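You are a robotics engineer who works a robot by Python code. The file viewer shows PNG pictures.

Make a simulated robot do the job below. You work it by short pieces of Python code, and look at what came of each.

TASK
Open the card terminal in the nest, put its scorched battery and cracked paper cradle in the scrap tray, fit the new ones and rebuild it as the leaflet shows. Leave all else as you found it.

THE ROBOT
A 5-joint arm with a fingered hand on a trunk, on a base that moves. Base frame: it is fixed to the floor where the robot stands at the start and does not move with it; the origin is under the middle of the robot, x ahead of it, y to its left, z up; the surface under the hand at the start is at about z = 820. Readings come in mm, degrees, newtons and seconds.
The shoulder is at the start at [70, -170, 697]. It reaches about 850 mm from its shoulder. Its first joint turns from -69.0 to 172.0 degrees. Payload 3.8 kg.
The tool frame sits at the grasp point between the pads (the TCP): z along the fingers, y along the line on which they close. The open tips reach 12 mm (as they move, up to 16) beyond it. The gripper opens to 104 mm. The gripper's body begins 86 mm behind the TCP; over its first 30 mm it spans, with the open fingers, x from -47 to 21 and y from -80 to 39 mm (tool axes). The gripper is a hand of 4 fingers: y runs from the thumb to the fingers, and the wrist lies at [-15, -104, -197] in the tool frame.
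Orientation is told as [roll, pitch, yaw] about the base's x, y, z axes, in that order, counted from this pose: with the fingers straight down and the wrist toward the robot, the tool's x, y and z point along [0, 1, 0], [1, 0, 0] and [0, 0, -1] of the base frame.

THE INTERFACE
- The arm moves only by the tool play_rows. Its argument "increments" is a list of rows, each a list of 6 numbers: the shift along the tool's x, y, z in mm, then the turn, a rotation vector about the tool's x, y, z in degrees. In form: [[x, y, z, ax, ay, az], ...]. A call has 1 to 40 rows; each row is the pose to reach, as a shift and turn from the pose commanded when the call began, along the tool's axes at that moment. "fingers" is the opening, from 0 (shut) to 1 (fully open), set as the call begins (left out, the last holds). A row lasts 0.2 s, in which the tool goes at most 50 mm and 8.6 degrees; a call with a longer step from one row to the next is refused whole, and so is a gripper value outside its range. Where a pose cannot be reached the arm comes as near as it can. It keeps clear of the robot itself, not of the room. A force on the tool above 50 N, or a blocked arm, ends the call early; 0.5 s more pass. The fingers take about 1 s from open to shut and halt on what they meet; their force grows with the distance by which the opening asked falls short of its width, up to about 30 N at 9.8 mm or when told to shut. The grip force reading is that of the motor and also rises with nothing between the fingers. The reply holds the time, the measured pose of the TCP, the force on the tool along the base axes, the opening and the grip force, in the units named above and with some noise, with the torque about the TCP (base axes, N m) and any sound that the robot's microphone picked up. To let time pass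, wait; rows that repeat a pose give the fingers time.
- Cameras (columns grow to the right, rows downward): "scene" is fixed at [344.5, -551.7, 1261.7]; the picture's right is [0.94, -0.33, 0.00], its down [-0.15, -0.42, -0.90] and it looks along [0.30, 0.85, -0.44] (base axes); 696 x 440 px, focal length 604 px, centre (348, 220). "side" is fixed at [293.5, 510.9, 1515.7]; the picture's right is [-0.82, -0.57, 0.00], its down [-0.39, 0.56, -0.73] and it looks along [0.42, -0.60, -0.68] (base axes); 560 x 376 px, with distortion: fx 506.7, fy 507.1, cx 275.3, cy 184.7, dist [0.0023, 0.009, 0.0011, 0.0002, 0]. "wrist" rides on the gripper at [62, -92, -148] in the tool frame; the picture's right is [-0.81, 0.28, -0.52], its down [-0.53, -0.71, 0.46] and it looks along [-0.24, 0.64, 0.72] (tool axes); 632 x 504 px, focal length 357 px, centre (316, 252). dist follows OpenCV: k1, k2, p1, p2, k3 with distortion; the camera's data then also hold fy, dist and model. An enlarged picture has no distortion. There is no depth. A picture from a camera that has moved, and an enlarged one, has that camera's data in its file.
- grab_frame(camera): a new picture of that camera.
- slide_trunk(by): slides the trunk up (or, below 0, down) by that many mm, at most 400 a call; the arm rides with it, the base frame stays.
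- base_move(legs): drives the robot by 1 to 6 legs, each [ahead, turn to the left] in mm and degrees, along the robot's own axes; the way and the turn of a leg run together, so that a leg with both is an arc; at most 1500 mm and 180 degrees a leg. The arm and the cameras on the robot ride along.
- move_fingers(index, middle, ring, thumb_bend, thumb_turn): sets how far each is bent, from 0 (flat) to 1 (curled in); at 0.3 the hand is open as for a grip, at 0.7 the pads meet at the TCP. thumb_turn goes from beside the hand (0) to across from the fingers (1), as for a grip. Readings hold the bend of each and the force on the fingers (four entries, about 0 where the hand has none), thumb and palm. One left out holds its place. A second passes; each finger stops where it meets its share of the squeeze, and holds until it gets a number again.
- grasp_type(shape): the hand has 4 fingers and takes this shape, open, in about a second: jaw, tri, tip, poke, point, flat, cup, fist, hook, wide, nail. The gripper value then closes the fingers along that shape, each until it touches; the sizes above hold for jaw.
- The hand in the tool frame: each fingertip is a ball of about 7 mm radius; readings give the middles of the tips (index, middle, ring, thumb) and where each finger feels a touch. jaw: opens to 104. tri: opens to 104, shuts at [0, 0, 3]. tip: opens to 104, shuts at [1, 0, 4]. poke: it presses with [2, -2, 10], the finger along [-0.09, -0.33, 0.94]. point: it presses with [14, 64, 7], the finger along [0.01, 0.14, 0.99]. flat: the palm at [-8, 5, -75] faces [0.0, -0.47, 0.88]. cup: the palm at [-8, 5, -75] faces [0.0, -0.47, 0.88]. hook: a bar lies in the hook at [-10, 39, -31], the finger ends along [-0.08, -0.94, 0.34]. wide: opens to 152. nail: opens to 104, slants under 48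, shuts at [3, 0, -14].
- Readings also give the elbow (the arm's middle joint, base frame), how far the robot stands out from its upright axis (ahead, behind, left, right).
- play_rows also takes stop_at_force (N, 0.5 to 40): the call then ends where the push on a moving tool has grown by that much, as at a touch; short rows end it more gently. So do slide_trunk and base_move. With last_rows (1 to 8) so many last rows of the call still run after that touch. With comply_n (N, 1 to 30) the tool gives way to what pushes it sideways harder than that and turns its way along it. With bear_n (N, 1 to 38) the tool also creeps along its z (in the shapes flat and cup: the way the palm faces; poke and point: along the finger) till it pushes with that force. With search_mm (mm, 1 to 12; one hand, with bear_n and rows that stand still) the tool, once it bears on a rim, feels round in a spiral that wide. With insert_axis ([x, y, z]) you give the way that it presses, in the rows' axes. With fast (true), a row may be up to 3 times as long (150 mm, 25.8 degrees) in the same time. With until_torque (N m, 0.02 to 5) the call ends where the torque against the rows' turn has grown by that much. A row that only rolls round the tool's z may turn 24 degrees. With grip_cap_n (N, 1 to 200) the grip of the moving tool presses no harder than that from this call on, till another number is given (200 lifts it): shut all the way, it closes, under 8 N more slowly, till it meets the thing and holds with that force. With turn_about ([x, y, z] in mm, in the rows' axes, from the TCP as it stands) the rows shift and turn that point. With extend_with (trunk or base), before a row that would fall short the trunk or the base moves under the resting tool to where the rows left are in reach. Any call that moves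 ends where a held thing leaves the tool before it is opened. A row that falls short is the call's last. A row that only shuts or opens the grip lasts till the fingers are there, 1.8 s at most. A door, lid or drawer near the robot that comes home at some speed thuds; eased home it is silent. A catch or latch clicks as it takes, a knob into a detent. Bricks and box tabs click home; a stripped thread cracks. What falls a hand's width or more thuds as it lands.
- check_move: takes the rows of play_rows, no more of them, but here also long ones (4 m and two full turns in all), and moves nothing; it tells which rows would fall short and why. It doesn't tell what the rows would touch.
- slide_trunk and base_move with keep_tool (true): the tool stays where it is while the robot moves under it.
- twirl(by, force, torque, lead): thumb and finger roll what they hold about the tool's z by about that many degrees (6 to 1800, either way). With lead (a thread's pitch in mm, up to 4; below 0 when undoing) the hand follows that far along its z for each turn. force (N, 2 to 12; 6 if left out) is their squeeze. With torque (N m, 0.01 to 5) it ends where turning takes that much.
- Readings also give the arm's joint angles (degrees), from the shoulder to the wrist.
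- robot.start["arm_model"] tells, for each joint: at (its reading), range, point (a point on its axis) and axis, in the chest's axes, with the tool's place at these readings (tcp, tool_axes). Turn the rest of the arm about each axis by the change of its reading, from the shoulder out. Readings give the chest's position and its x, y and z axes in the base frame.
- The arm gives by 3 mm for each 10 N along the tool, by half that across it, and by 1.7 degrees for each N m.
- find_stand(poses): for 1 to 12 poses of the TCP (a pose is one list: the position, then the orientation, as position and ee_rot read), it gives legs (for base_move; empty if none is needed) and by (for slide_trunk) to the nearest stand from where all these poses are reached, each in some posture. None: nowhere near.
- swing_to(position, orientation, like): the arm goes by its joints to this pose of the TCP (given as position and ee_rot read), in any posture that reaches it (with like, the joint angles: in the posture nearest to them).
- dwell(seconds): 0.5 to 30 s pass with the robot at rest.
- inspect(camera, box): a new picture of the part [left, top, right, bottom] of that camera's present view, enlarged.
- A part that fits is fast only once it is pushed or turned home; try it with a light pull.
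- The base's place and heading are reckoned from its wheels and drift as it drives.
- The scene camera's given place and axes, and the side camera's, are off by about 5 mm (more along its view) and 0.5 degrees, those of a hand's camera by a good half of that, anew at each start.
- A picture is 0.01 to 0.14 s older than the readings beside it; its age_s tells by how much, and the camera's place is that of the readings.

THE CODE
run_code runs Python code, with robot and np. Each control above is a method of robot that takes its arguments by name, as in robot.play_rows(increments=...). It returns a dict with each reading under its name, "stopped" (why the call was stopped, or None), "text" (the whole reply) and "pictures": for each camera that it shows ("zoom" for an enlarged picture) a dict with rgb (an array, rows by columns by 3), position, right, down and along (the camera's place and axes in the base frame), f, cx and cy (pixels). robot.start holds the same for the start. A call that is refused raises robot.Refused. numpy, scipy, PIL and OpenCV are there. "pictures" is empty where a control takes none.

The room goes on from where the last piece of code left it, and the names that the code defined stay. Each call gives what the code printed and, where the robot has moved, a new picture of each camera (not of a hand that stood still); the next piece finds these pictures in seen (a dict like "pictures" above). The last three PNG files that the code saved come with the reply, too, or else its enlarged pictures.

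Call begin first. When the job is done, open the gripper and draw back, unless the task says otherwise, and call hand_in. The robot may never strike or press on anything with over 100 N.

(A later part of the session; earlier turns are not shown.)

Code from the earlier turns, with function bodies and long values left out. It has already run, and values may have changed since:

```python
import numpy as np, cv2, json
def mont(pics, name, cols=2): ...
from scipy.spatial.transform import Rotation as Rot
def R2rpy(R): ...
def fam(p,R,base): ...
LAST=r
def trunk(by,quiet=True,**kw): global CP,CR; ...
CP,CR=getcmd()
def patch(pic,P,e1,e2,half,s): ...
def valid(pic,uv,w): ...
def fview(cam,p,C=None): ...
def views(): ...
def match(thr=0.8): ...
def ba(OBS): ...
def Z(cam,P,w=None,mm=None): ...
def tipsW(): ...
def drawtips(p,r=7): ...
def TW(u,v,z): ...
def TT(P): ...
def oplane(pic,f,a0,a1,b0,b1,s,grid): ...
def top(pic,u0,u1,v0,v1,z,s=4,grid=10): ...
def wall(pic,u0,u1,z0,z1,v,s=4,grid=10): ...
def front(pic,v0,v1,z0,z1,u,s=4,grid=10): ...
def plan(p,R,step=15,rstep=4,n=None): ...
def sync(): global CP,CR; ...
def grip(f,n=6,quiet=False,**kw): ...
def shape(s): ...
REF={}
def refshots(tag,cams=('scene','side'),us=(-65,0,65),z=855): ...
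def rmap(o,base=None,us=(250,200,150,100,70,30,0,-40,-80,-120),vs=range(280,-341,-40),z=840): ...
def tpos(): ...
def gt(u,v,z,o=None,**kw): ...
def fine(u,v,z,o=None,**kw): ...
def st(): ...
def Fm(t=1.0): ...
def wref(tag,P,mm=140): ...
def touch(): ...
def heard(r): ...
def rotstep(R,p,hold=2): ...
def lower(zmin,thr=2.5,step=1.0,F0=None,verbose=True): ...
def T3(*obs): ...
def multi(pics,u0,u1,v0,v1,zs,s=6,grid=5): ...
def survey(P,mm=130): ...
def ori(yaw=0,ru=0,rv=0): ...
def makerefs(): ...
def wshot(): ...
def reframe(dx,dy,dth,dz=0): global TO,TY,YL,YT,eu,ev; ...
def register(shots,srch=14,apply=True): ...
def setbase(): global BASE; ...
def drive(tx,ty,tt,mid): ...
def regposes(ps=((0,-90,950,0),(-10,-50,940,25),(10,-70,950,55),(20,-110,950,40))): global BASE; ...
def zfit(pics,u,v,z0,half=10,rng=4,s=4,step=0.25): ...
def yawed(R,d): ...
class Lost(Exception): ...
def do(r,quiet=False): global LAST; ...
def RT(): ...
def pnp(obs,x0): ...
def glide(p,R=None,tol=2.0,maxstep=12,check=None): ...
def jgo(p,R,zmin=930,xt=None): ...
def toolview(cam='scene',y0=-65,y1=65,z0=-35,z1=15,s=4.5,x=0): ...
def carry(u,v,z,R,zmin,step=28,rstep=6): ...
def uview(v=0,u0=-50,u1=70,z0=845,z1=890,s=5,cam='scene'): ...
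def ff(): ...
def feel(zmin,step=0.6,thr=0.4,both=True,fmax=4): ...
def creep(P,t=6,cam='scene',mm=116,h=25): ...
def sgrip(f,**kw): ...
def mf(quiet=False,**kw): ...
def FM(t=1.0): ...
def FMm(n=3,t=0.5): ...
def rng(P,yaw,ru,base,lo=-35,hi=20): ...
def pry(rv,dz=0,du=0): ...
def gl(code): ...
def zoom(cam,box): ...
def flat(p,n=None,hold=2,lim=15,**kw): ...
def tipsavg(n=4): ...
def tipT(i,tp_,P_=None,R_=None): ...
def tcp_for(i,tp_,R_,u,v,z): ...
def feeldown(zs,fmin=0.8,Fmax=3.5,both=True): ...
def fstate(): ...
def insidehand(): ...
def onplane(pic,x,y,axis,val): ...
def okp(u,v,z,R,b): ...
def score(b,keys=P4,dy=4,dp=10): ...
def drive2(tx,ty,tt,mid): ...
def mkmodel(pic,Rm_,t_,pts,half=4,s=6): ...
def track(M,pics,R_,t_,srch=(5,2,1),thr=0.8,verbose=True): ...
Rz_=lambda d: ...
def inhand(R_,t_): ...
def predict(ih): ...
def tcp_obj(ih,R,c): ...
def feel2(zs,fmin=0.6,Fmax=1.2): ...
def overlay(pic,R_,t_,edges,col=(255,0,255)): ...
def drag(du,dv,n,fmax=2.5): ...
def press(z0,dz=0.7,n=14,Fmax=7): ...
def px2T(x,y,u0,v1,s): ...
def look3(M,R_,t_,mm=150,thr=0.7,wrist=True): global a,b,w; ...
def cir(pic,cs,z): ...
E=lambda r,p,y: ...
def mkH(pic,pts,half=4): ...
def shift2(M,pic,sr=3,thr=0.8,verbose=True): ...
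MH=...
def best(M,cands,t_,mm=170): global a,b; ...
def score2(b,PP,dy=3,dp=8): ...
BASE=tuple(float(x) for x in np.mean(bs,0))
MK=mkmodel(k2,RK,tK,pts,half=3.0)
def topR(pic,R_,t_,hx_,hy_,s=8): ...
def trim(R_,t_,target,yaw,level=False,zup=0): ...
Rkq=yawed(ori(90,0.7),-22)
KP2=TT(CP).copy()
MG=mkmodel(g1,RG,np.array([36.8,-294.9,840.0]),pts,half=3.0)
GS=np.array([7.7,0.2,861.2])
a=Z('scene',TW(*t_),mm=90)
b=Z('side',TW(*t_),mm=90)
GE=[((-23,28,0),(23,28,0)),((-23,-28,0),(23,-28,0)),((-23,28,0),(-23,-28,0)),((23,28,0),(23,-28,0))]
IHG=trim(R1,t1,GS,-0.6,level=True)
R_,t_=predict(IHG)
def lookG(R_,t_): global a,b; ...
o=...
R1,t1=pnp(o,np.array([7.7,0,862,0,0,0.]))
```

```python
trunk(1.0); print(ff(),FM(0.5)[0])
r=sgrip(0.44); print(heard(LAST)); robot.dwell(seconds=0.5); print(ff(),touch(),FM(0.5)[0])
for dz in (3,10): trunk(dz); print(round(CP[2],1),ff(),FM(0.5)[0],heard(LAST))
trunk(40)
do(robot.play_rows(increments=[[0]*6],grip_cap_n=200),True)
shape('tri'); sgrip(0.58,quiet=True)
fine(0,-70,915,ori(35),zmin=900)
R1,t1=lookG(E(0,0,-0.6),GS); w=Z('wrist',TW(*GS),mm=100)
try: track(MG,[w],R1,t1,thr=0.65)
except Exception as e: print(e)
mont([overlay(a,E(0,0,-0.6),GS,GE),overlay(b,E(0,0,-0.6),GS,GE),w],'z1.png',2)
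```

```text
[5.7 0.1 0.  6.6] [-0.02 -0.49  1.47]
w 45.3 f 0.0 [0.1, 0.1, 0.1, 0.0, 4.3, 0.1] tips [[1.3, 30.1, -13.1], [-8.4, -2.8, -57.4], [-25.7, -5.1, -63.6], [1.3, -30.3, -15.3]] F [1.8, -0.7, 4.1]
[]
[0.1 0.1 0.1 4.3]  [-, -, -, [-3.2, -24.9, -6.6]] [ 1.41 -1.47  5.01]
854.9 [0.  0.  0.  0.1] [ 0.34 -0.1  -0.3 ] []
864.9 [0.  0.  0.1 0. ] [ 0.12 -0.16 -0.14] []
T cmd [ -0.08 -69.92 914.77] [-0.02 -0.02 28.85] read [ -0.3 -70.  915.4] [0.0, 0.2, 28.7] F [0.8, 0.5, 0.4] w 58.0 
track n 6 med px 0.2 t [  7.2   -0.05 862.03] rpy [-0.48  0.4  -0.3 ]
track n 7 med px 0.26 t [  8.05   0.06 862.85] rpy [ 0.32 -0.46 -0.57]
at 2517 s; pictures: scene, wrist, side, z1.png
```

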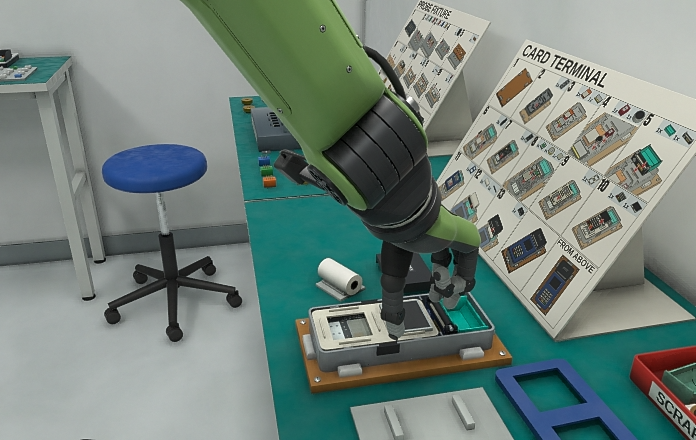

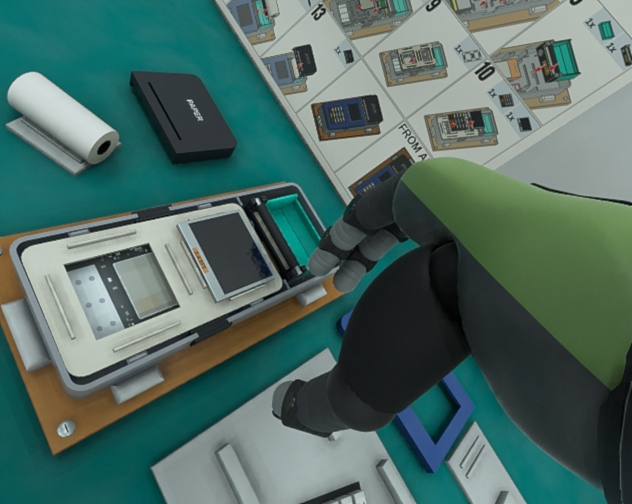

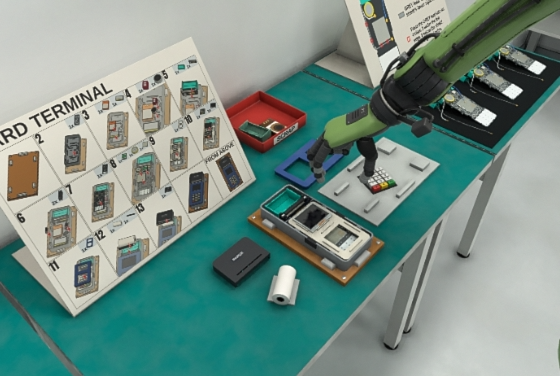

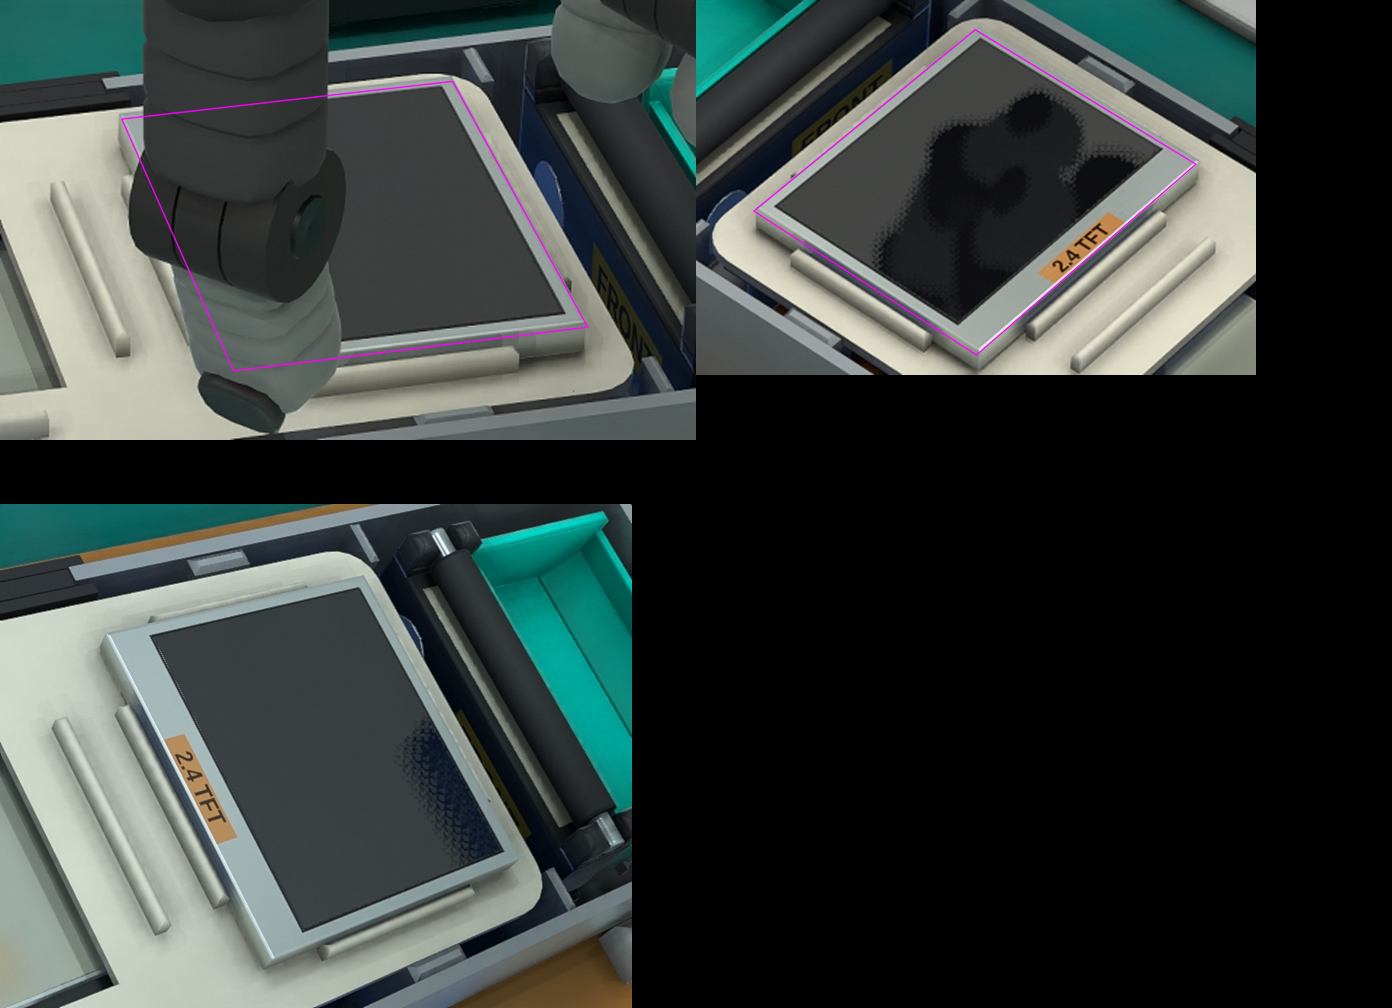

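```python
fine(KP2[0],KP2[1],860,Rkq,zmin=895)
w=Z('wrist',TW(-7,-190,837),mm=110); R1,t1=track(MK,[w],Rz_(-22),np.array([-7,-190.5,837.0]))
feel2([845,840,837.6])
r=grip(0,n=10,grip_cap_n=5); print(heard(r)); robot.dwell(seconds=0.5); F=FM(0.5)[0]; print(ff(),touch(),F,LAST['width'])
for dz in (1.5,2,4): trunk(dz); h_=heard(LAST); F=FM(0.5)[0]; print(round(CP[2],1),ff(),F,LAST['width'],h_)
w=Z('wrist',TW(-7,-190,844),mm=110); R1,t1=track(MK,[w],R1,t1+[0,0,7])
mont([w],'z1.png',1)
```

```text
T cmd [  -7.22 -190.05  860.1 ] [-0.02 -0.68 61.82] read [  -7.56 -189.98  860.7 ] [-0.1, -0.7, 61.8] F [0.3, -0.4, 0.6] w 58.0 
track n 13 med px 0.03 t [  -6.99 -191.01  837.46] rpy [  0.     0.07 -22.35]
845.0 [0.  0.  0.1 0. ] - [ 0.03  0.16 -0.2 ] []
840.0 [0.  0.  0.  0.1] - [ 0.1   0.   -0.09] []
837.6 [0.1 0.  0.  0.1] - [-0.1  -0.19  0.11] []
w 46.2 f 5.1 [2.4, 2.8, 0.0, 0.0, 5.0, 0.0] tips [[8.4, 29.2, 4.4], [-9.4, 30.0, 4.0], [-25.4, -4.8, -64.0], [0.5, -31.4, 3.0]] F [-0.3, -0.2, 0.6]
[]
[2.4 2.8 0.  5.1]  [[9.3, 24.9, 3.4], [-8.1, 26.1, 4.7], -, [0.0, -24.5, 2.1]] [-0.15 -0.24 -0.16] 46.1
839.1 [2.5 2.7 0.  5.1] [-0.18  0.25  0.06] 46.2 []
841.1 [2.5 2.8 0.1 5.1] [0.32 0.23 0.03] 46.2 []
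845.1 [2.5 2.7 0.  5.2] [ 0.15  0.   -0.36] 46.2 []
track n 11 med px 0.03 t [  -7.48 -190.09  845.34] rpy [  0.47   1.31 -21.99]
at 2536 s; pictures: scene, wrist, side, z1.png
```

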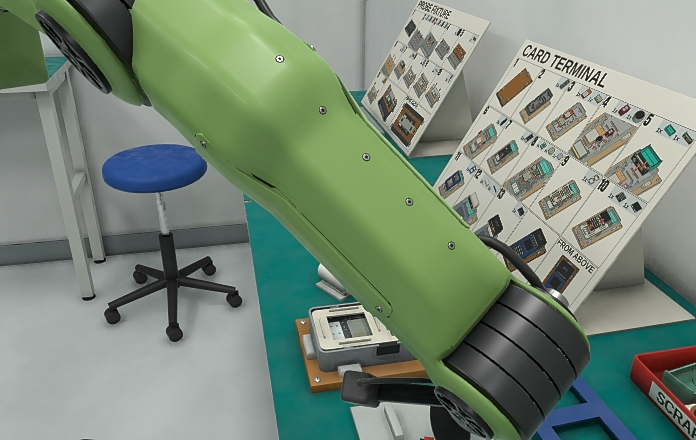

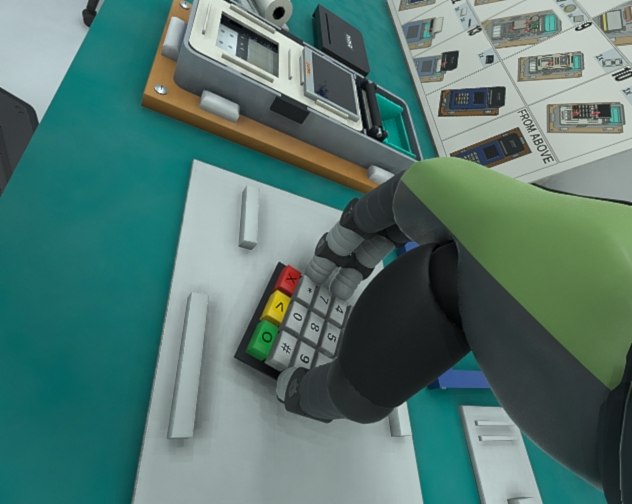

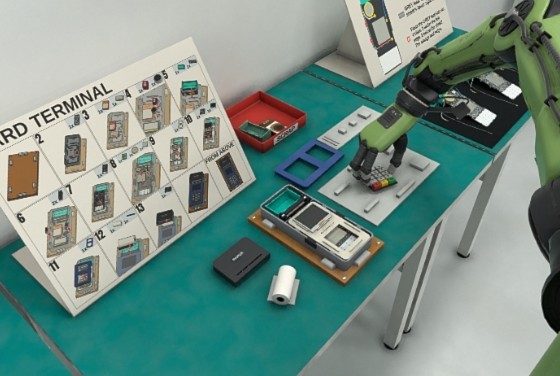

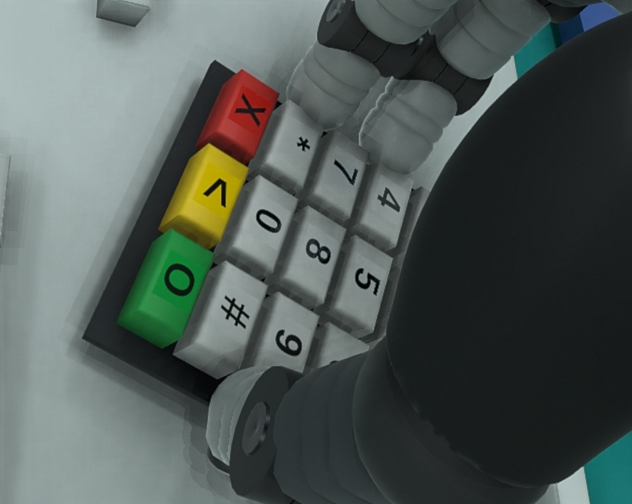

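```python
IHK=inhand(R1,t1)
trunk(14); trunk(26)
rows=shift2(MH,Z('side',TW(-28,0,850),mm=170))
KS=np.array([-56.3,0.9,867.7]); Rks=RT()@E(0,0,-0.7)@R1.T@RT().T@CR; Pk=tcp_obj(IHK,Rks,KS); print(Pk,R2rpy(Rks))
carry(Pk[0],Pk[1],880,Rks,886,step=16,rstep=3); sync(); st(); print(ff())
R_,t_=predict(IHK); R1,t1=look3(MK,R_,t_,mm=110,wrist=False)
```

```text
[[-93.   -38.    -0.93  -0.15   0.97]
 [-31.    42.    -0.89  -0.71   0.89]
 [-31.   -41.    -0.88  -0.14   0.99]
 [-10.   -41.    -0.85  -0.14   0.97]
 [-33.    45.    -0.98  -0.3    1.  ]
 [ -8.    45.    -0.82  -0.48   1.  ]
 [ 39.    38.    -0.89  -0.06   0.98]]
[-56.06   1.03 867.46] [-1.33 -0.22 83.12]
carried in 6.1 s  [[9.0, 25.0, 3.2], [-7.7, 25.8, 4.8], -, [0.5, -24.8, 3.5]] 46.2
T cmd [-56.75   1.06 880.21] [-1.38 -0.15 83.09] read [-56.97   0.21 878.5 ] [-1.5, -0.4, 83.2] F [0.4, 0.0, 0.0] w 46.2 
[2.5 2.6 0.  5.1]
track n 14 med px 0.22 t [-57.1    1.19 878.32] rpy [-0.01 -0.12 -0.89]
at 2544 s; pictures: scene, wrist, side, 5147_zoom.png, 5159_zoom.png, 5160_zoom.png
```

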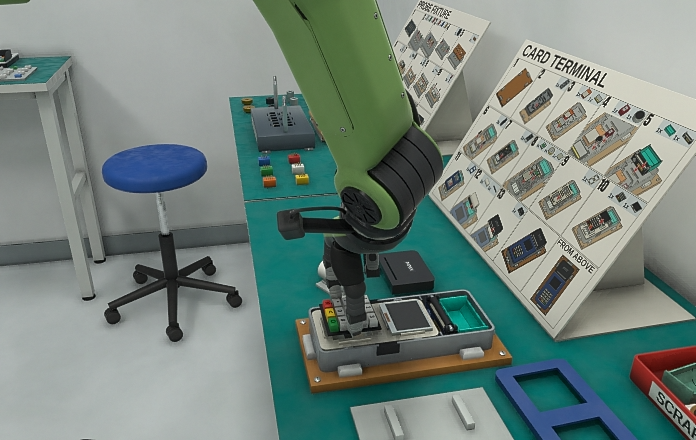

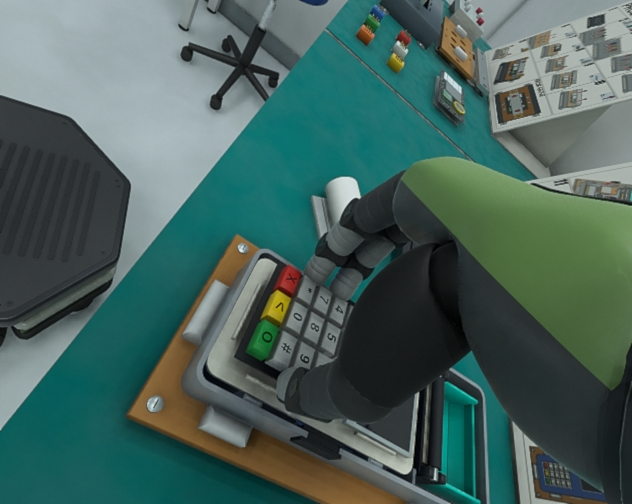

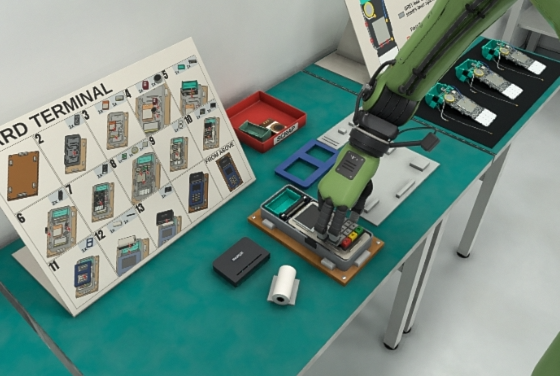

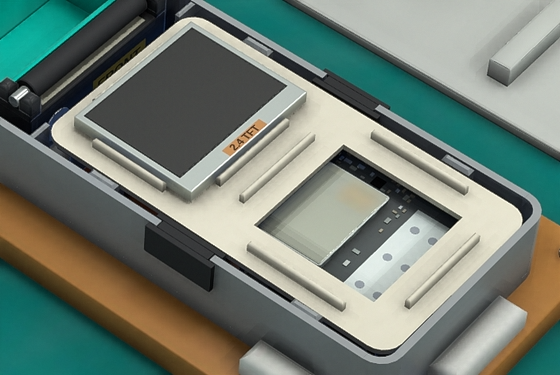

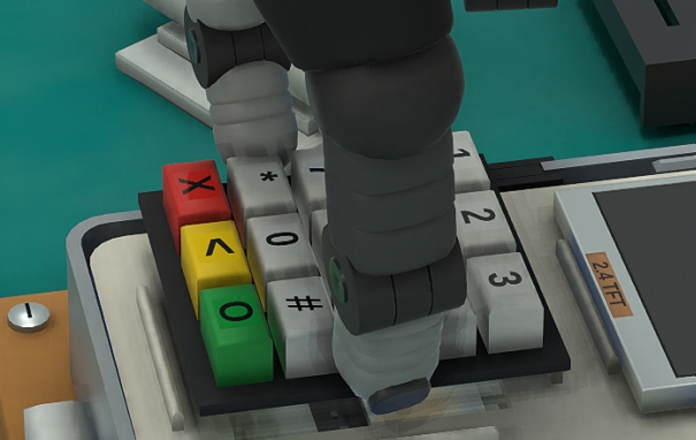

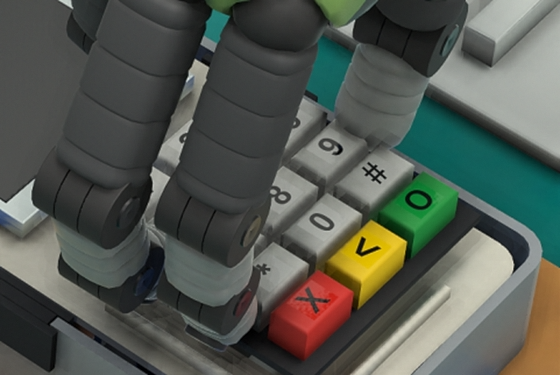

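```python
KS=np.array([-57.0,0.8,867.7]); IHK=trim(R1,t1,KS,-0.7)
for z_ in (874,871.5,870.2,869.3,868.6,868):
    trunk(z_-CP[2]); h_=heard(LAST); F=FM(0.5)[0]; h_+=heard(LAST); print(round(CP[2],1),ff(),F,h_)
    R1,t1=look3(MK,R1,np.r_[t1[:2],max(867.7,z_-1)],mm=110,wrist=False)
    if F[2]>1.8 or h_: break
mont([a,b],'z1.png',2)
```

```text
trim [ 0.1  -0.39  0.  ] 0.19
874.0 [2.5 2.6 0.1 5.2] [-0.04 -0.25 -0.15] []
track n 14 med px 0.07 t [-56.94   1.12 873.24] rpy [ 0.   -0.19 -0.9 ]
871.5 [2.5 2.6 0.  5.1] [-0.06  0.27  0.09] []
track n 14 med px 0.07 t [-56.94   0.83 870.47] rpy [-0.04 -0.17 -0.91]
870.2 [2.5 2.8 0.1 5.1] [0.04 0.44 0.23] []
track n 14 med px 0.18 t [-57.05   0.73 869.39] rpy [-0.07 -1.17 -0.89]
869.3 [2.2 3.9 0.1 5.3] [-0.2  -0.13  0.61] []
track n 14 med px 0.22 t [-57.51   1.08 868.74] rpy [-0.09 -0.29 -1.13]
868.6 [2.4 4.8 0.  6.1] [-0.12 -0.87  3.16] []
track n 14 med px 0.17 t [-57.17   0.9  868.07] rpy [-0.11 -0.36 -1.45]
at 2551 s; pictures: scene, wrist, side, z1.png
```

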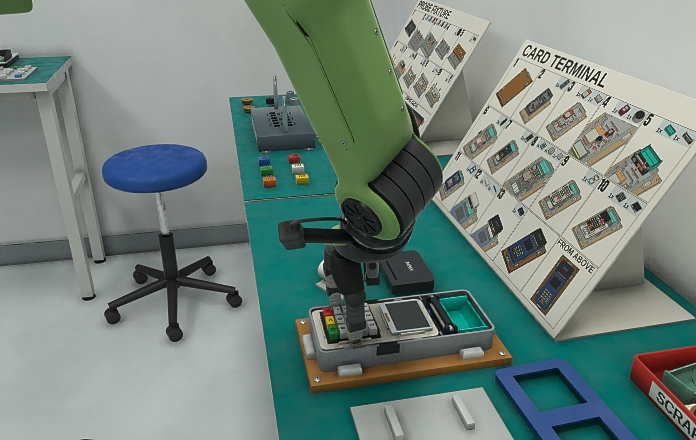

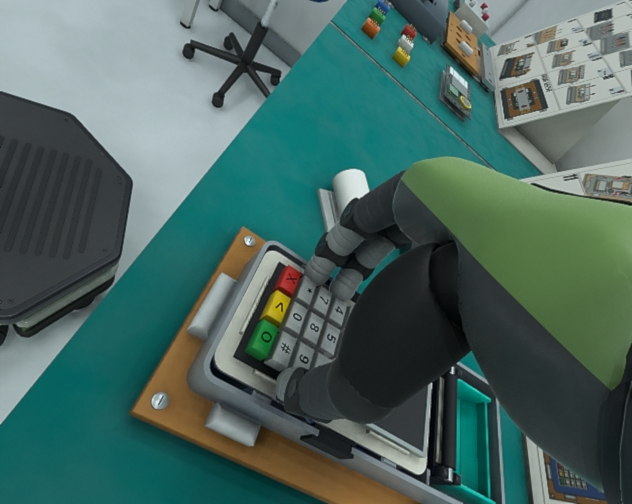

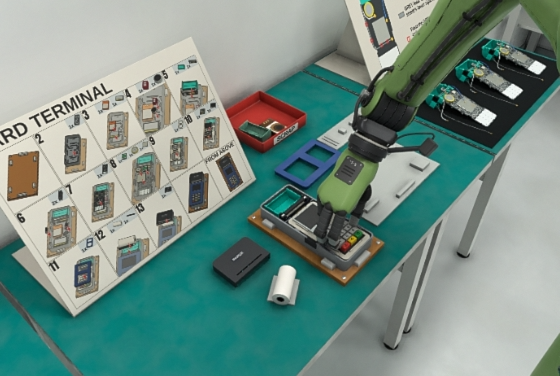

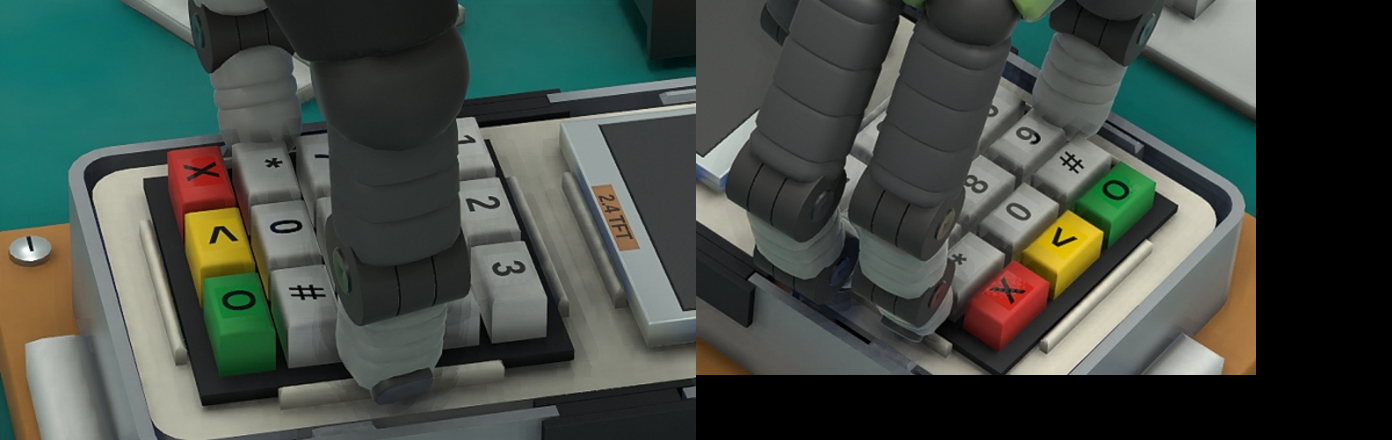

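```python
trunk(0.8); rotstep(yawed(CR,0.5),CP.copy()); R1,t1=look3(MK,R1,t1,mm=110,wrist=False)
r=sgrip(0.56); print(heard(LAST)); robot.dwell(seconds=0.5); print(ff(),touch(),FM(0.5)[0])
for dz in (3,10): trunk(dz); print(round(CP[2],1),ff(),FM(0.5)[0],heard(LAST))
trunk(45)
do(robot.play_rows(increments=[[0]*6],grip_cap_n=200),True); sgrip(1.0,quiet=True)
fine(-10,-60,925,ori(25),zmin=915)
R1,t1=look3(MK,E(0,0,-0.7),KS,mm=110,wrist=False)
w0=Z('wrist',TW(-28,0,862),mm=170); REF['kd']=w0
fine(110,-190,935,ori(0),zmin=925); v1=Z('wrist',TW(127,-141,833),mm=200)
fine(150,-180,935,ori(25),zmin=925); v2=Z('wrist',TW(127,-141,833),mm=200)
mont([top(w0,-103,60,-48,48,862,s=4.2,grid=10),top(v1,75,180,-220,-60,833,s=4,grid=10),top(v2,75,180,-220,-60,833,s=4,grid=10)],'z1.png',2)
```

```text
track n 14 med px 0.22 t [-56.86   0.98 868.5 ] rpy [-0.15  0.12 -0.89]
w 58.0 f 0.1 [0.1, 0.0, 0.1, 0.0, 0.1, 0.1] tips [[8.7, 36.2, 4.3], [-8.2, 36.3, 4.1], [-25.4, -6.7, -55.0], [-0.1, -36.8, 3.1]] F [-0.1, 0.2, -0.1]
[]
[0.1 0.  0.1 0.1] - [-0.11  0.23  0.05]
872.5 [0.  0.  0.  0.1] [-0.41  0.23 -0.2 ] []
882.5 [0. 0. 0. 0.] [0.4  0.15 0.28] []
T cmd [-10.06 -59.72 925.  ] [-0.02 -0.05 18.83] read [-10.03 -59.09 924.5 ] [0.1, 0.1, 18.7] F [-0.2, 0.3, -0.4] w 96.1 
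track n 24 med px 0.07 t [-56.95   0.78 867.76] rpy [ 0.01 -0.02 -0.95]
T cmd [ 109.91 -190.06  935.02] [-0.02  0.03 -6.17] read [ 109.94 -191.06  934.4 ] [0.0, -0.3, -6.0] F [0.7, -0.1, -0.7] w 96.1 
T cmd [ 149.98 -179.97  935.31] [ 0.02  0.   18.82] read [ 149.63 -180.44  936.  ] [0.0, -0.2, 18.6] F [0.5, -0.3, -0.7] w 96.1
at 2585 s; pictures: scene, wrist, side, z1.png
```

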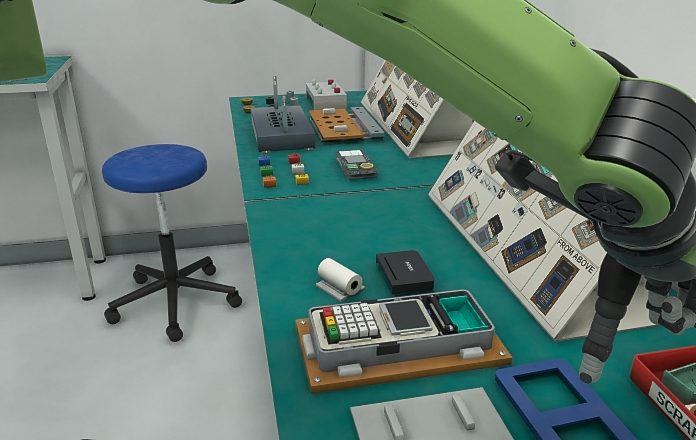

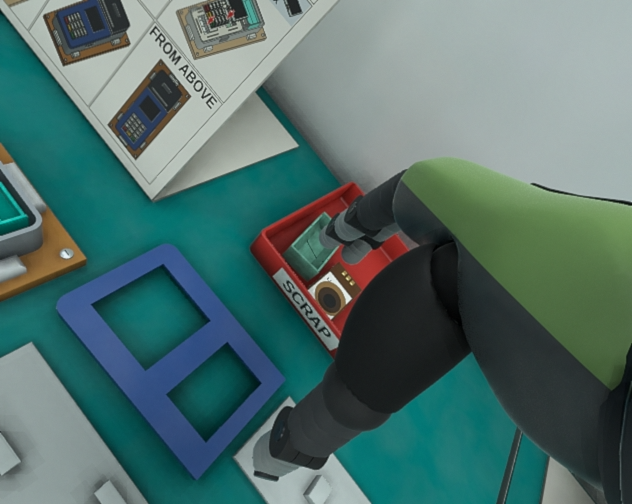

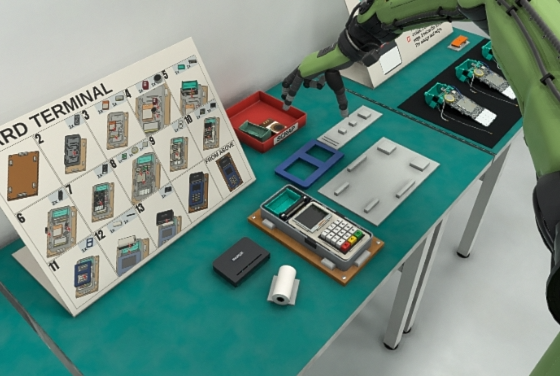

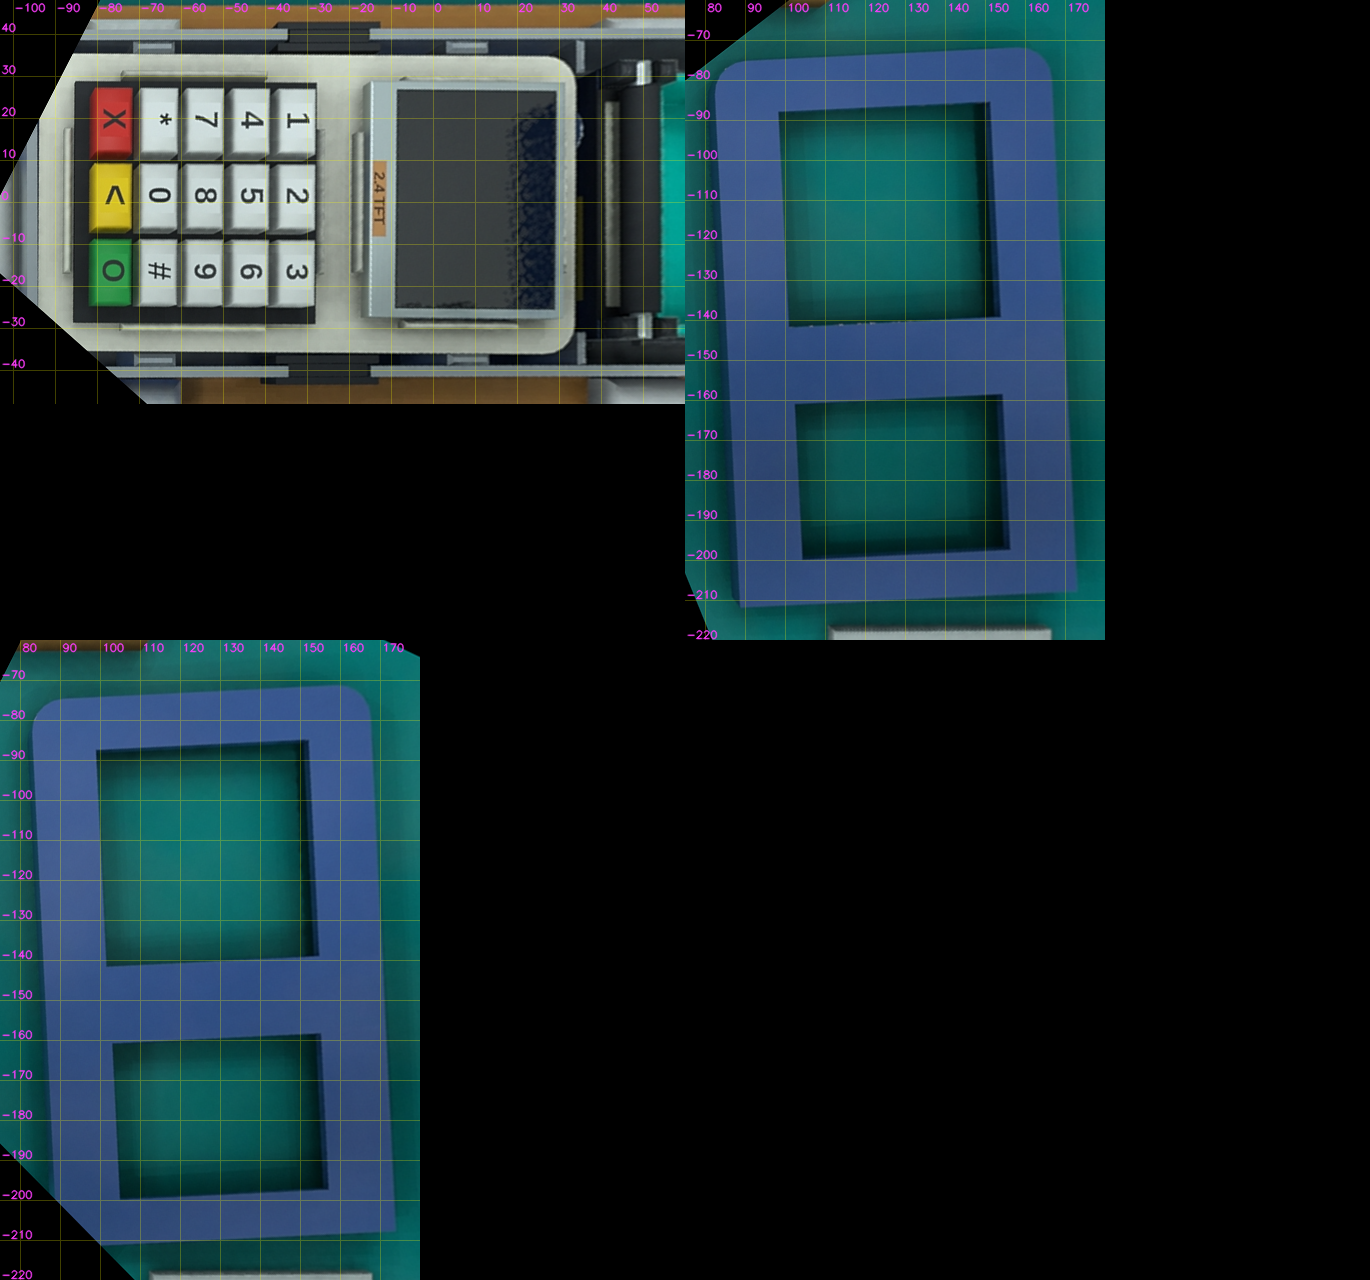

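```python
tV=np.array([127.8,-141.6,833.0]); RV=Rz_(-87.3)
def toV(u,v): return tuple((RV.T@(np.array([u,v,833.0])-tV)).round(1))
wc=[toV(*p) for p in [(98.5,-88),(151.25,-85.5),(101,-141.75),(154,-139.25),(102.5,-161),(154.5,-158.5),(104.25,-200),(156.25,-197.25),(89,-211.75),(173,-207.75)]]; print(np.array(wc))
import copy
def chan(pic):
    q=dict(pic); im=pic['rgb'].astype(np.float32); s=im.sum(2)+20
    q['_g']=((im[...,2]-np.maximum(im[...,1],im[...,0]))/s*600+100).astype(np.float32); return q
MV=mkmodel(chan(v1),RV,tV,wc+[(-65,39,0),(-65,-39,0)],half=4)
track(MV,[chan(v2)],RV,tV,thr=0.7)
a=Z('scene',TW(*tV),mm=170); b=Z('side',TW(*tV),mm=170); track(MV,[chan(a),chan(b)],RV,tV,thr=0.7)
sgrip(0.89,quiet=True); robot.dwell(seconds=1); tp=tipsavg(2); print(tp.round(1),LAST['width'])
Rvp=yawed(ori(90,0.7),-87.3)
fine(129.3,-141.5,850,Rvp,zmin=900)
print([tipT(i,tp).round(1) for i in (0,1,3)])
feel2([842,837])
a=Z('scene',TW(*tV),mm=150); b=Z('side',TW(*tV),mm=160); w=Z('wrist',TW(*tV),mm=170)
mont([a,b,w],'z1.png',2)
```

```text
[[-54.9 -26.7   0. ]
 [-54.9  26.1   0. ]
 [ -1.1 -26.8   0. ]
 [ -1.1  26.3   0. ]
 [ 18.2 -26.2   0. ]
 [ 18.1  25.9   0. ]
 [ 57.2 -26.3   0. ]
 [ 56.9  25.8   0. ]
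 [ 68.2 -42.1   0. ]
 [ 68.2  42.    0. ]]
track n 11 med px 0.46 t [ 128.31 -141.56  833.94] rpy [  0.26  -0.12 -87.4 ]
track n 9 med px 0.41 t [ 128.32 -142.97  831.94] rpy [ -0.1   -0.4  -87.75]
[[  8.7  53.2   5.7]
 [ -9.4  52.7   4.3]
 [-25.4  -6.7 -55. ]
 [  0.1 -53.2   2.6]] 94.0
T cmd [ 129.22 -141.44  850.16] [ 0.02 -0.67 -3.46] read [ 129.89 -141.13  850.3 ] [0.0, -0.6, -3.3] F [-0.3, 0.6, 0.3] w 94.0 
[array([ 182. , -130.2,  845.1]), array([ 182.4, -148.3,  846.5]), array([  76.1, -143.9,  846.9])]
842.0 [0.1 0.  0.1 0. ] - [ 0.07  0.23 -0.11] []
837.0 [0.  0.  0.  0.1] - [-0.32 -0.01  0.21] []
at 2602 s; pictures: scene, wrist, side, z1.png
```

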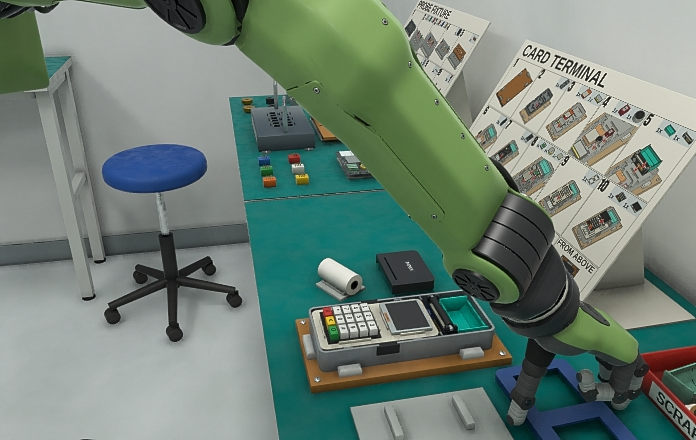

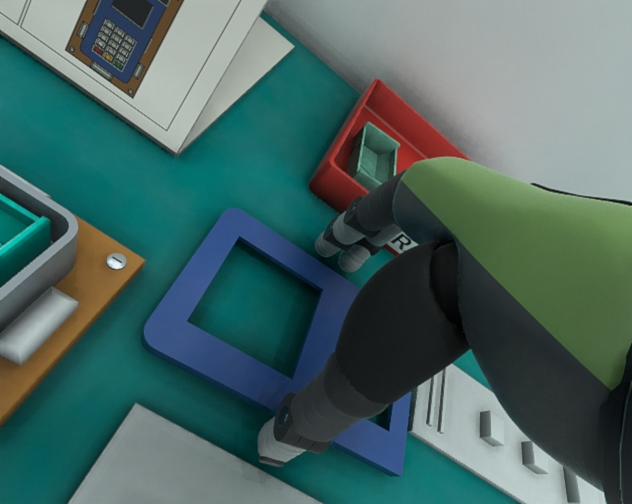

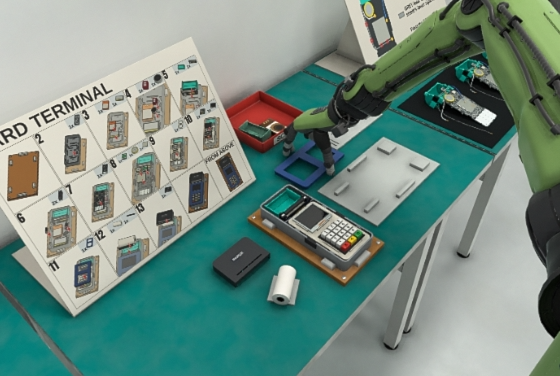

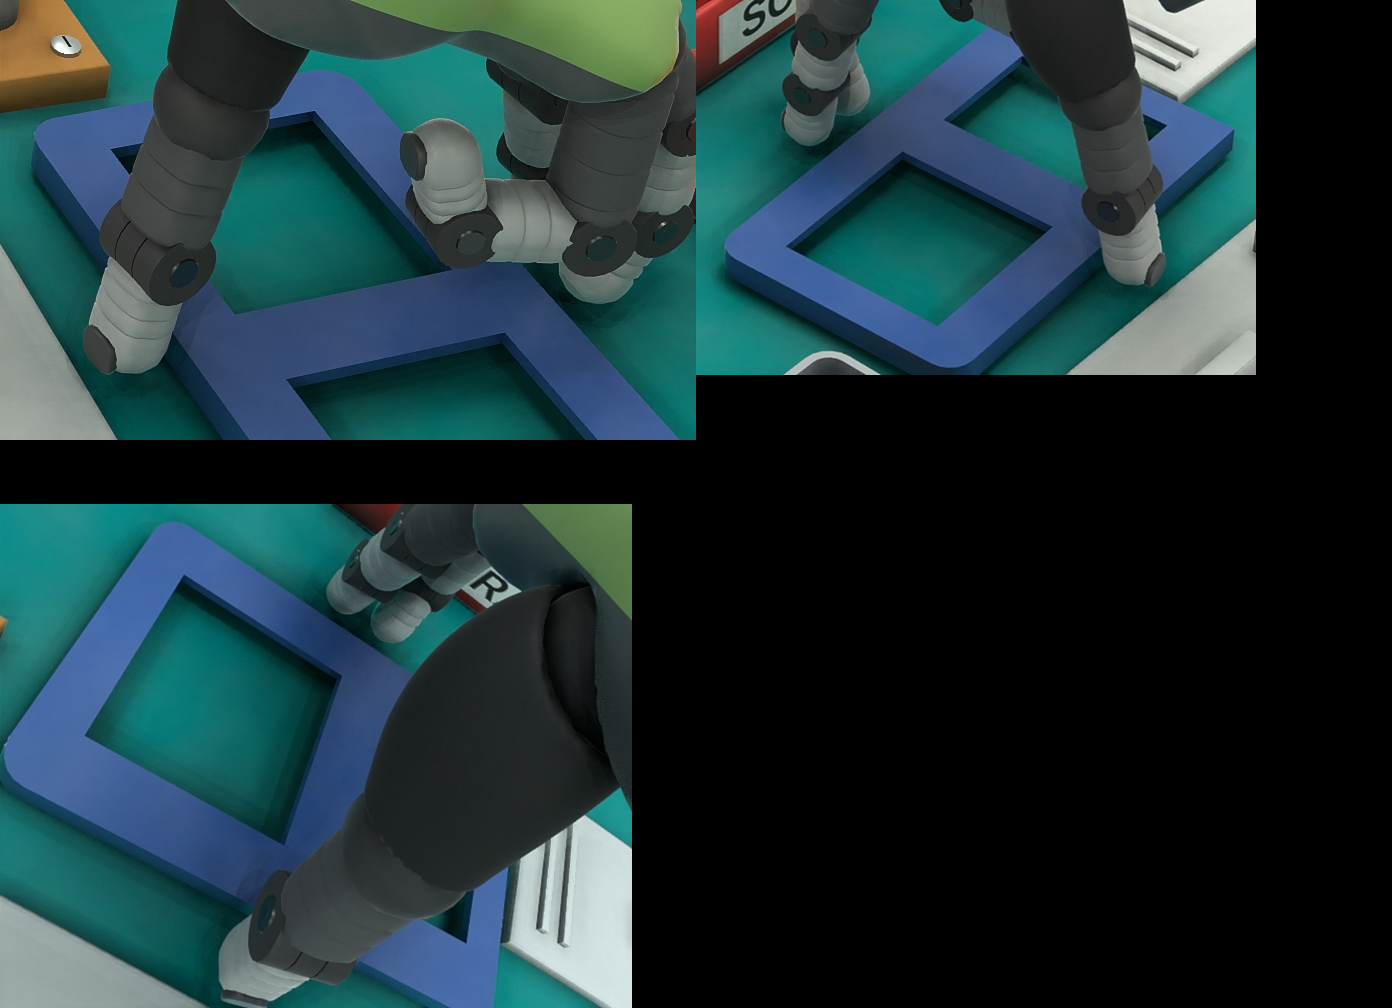

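```python
feel2([834,832.5,831.6])
r=grip(0,n=10,grip_cap_n=5); print(heard(r)); robot.dwell(seconds=0.5); F=FM(0.5)[0]; print(ff(),touch(),F,LAST['width'])
for dz in (2,4): trunk(dz); print(round(CP[2],1),ff(),touch(),LAST['width'])
def lookV(R_,t_,mm=170,wr=True):
    global a,b,w
    a=Z('scene',TW(*t_),mm=mm); b=Z('side',TW(*t_),mm=mm); ps=[chan(a),chan(b)]
    if wr: w=Z('wrist',TW(*t_),mm=mm); ps.append(chan(w))
    return track(MV,ps,R_,t_,thr=0.7)
R1,t1=lookV(RV,tV+[0.5,-0.5,5])
for i in range(3):
    do(robot.dwell(seconds=3),True); print(ff(),touch(),LAST['width']); R1,t1=lookV(R1,t1)
a=Z('scene',TW(85,-143,838),mm=70); b=Z('side',TW(170,-141,838),mm=80)
mont([a,b],'z1.png',2)
```

```text
834.0 [0.1 0.  0.  0.1] - [0.09 0.02 0.14] []
832.5 [0.  0.3 0.  0. ]  [-, [-13.1, 54.8, 12.0], -, -] [ 0.12  0.19 -0.03] []
831.6 [0.1 0.3 0.  0. ]  [-, [-13.3, 55.1, 12.3], -, -] [-0.07  0.37  0.42] []
w 81.3 f 5.0 [1.4, 2.9, 0.1, 0.0, 4.1, 0.0] tips [[9.6, 46.6, 5.6], [-8.9, 46.2, 4.0], [-25.0, -5.2, -64.0], [-0.8, -49.4, 3.4]] F [0.6, -0.6, 1.1]
[]
[1.4 2.9 0.1 4.1]  [[9.0, 40.9, 4.4], [-8.6, 40.9, 4.2], -, [-0.5, -43.5, 2.6]] [ 0.17 -0.23 -0.04] 81.3
833.6 [1.4 2.7 0.  4.1]  [[8.6, 40.9, 3.6], [-8.2, 41.0, 3.8], -, [-1.9, -43.4, 2.0]] 81.3
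837.6 [1.5 2.7 0.1 4.1]  [[8.6, 40.7, 3.8], [-9.1, 40.5, 3.8], -, [-0.4, -43.0, 2.3]] 81.9
track n 14 med px 0.58 t [ 129.1  -141.08  837.57] rpy [ -0.69  -0.71 -87.81]
[1.3 2.9 0.1 4.2]  [[9.0, 40.6, 3.8], [-8.3, 41.6, 4.1], -, [-1.4, -42.9, 0.9]] 82.5
track n 12 med px 0.58 t [ 129.18 -141.48  837.14] rpy [ -0.69   0.05 -87.51]
[1.2 2.5 0.  3.8]  [[7.7, 41.1, 3.8], [-8.6, 41.0, 4.1], -, [0.9, -43.6, 2.0]] 79.2
track n 12 med px 0.85 t [ 129.88 -141.62  836.49] rpy [ -0.73   0.45 -88.32]
[1.2 2.5 0.  3.9]  [[8.8, 41.0, 4.1], [-8.5, 41.3, 4.4], -, [-0.2, -44.1, 3.0]] 80.5
track n 13 med px 0.75 t [ 129.01 -141.32  837.47] rpy [ -0.87  -1.   -87.33]
at 2619 s; pictures: scene, wrist, side, z1.png
```

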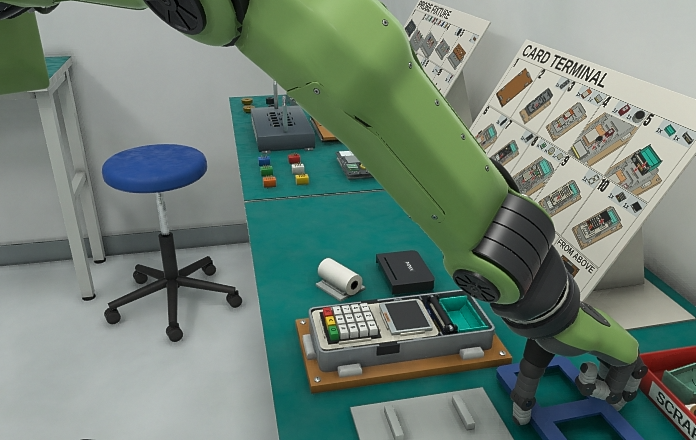

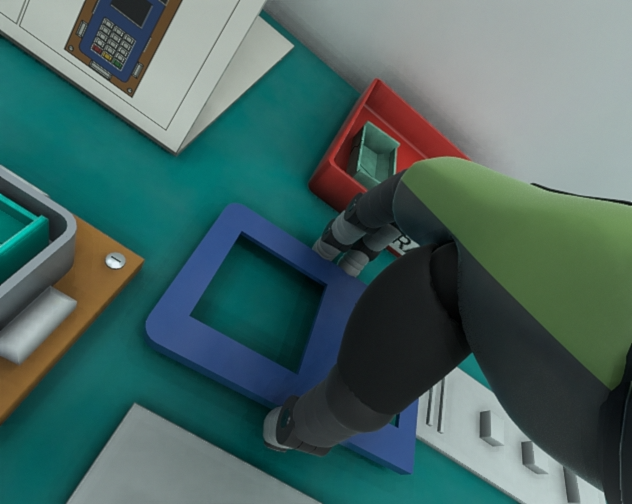

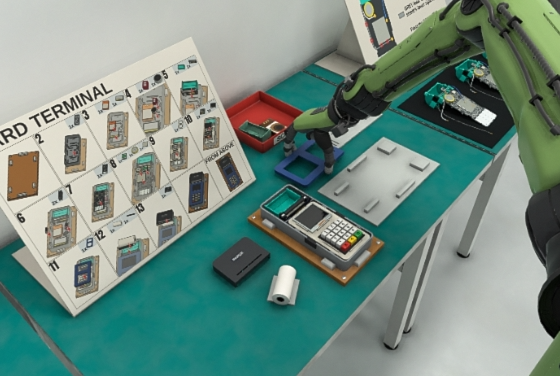

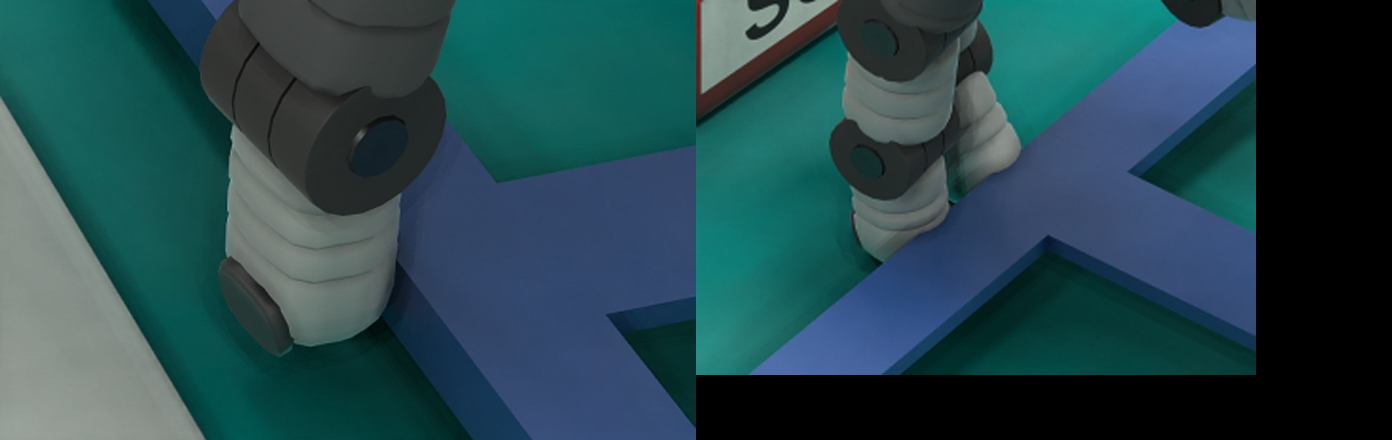

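```python
IHV=inhand(E(-0.75,-0.3,-87.7),np.array([129.2,-141.4,837.3]))
trunk(16); trunk(31); print(ff(),touch())
VS=np.array([-29.3,0.4,866.4]); Rvs=RT()@E(0,0,-0.2)@E(-0.75,-0.3,-87.7).T@RT().T@CR; Pv=tcp_obj(IHV,Rvs,VS); print(Pv,R2rpy(Rvs))
for f in (0.25,0.5,0.75,1): print(fam(TW(129+(Pv[0]-129)*f,-141+(Pv[1]+141)*f,885),ori(2.7+87.3*f),BASE))
Rmid=Rot.from_rotvec(Rot.from_matrix(Rvs@CR.T).as_rotvec()*0.5).as_matrix()@CR
carry(50,-75,886,Rmid,885,step=10,rstep=3.5); print(ff())
R_,t_=predict(IHV); print(t_,Rot.from_matrix(R_).as_euler('xyz',degrees=True)); R1,t1=lookV(R_,t_)
```

```text
[1.4 2.7 0.  4.2]  [[9.0, 41.4, 4.3], [-8.8, 40.5, 3.8], -, [-0.1, -42.8, 3.9]]
[-29.26   0.42 866.7 ] [ 0.31 -1.42 84.04]
[ -53.09   94.71   75.53   13.54   95.93 1297.82]
[ -53.97   93.67   78.02   24.06   77.3  1309.37]
[ -57.77   96.84   81.41   32.57   61.65 1314.53]
[ -63.06  103.14   86.08   37.65   47.15 1318.95]
carried in 4.5 s  [[8.6, 41.5, 4.3], [-8.9, 40.5, 3.7], -, [-0.4, -42.6, 2.3]] 81.6
[1.3 2.8 0.1 4.2]
[ 49.96 -74.98 885.7 ] [ -0.44   0.   -43.95]
track n 13 med px 0.87 t [ 49.44 -75.26 885.95] rpy [ -1.26   0.36 -43.84]
at 2626 s; pictures: scene, wrist, side, 5318_zoom.png, 5319_zoom.png, 5320_zoom.png
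```

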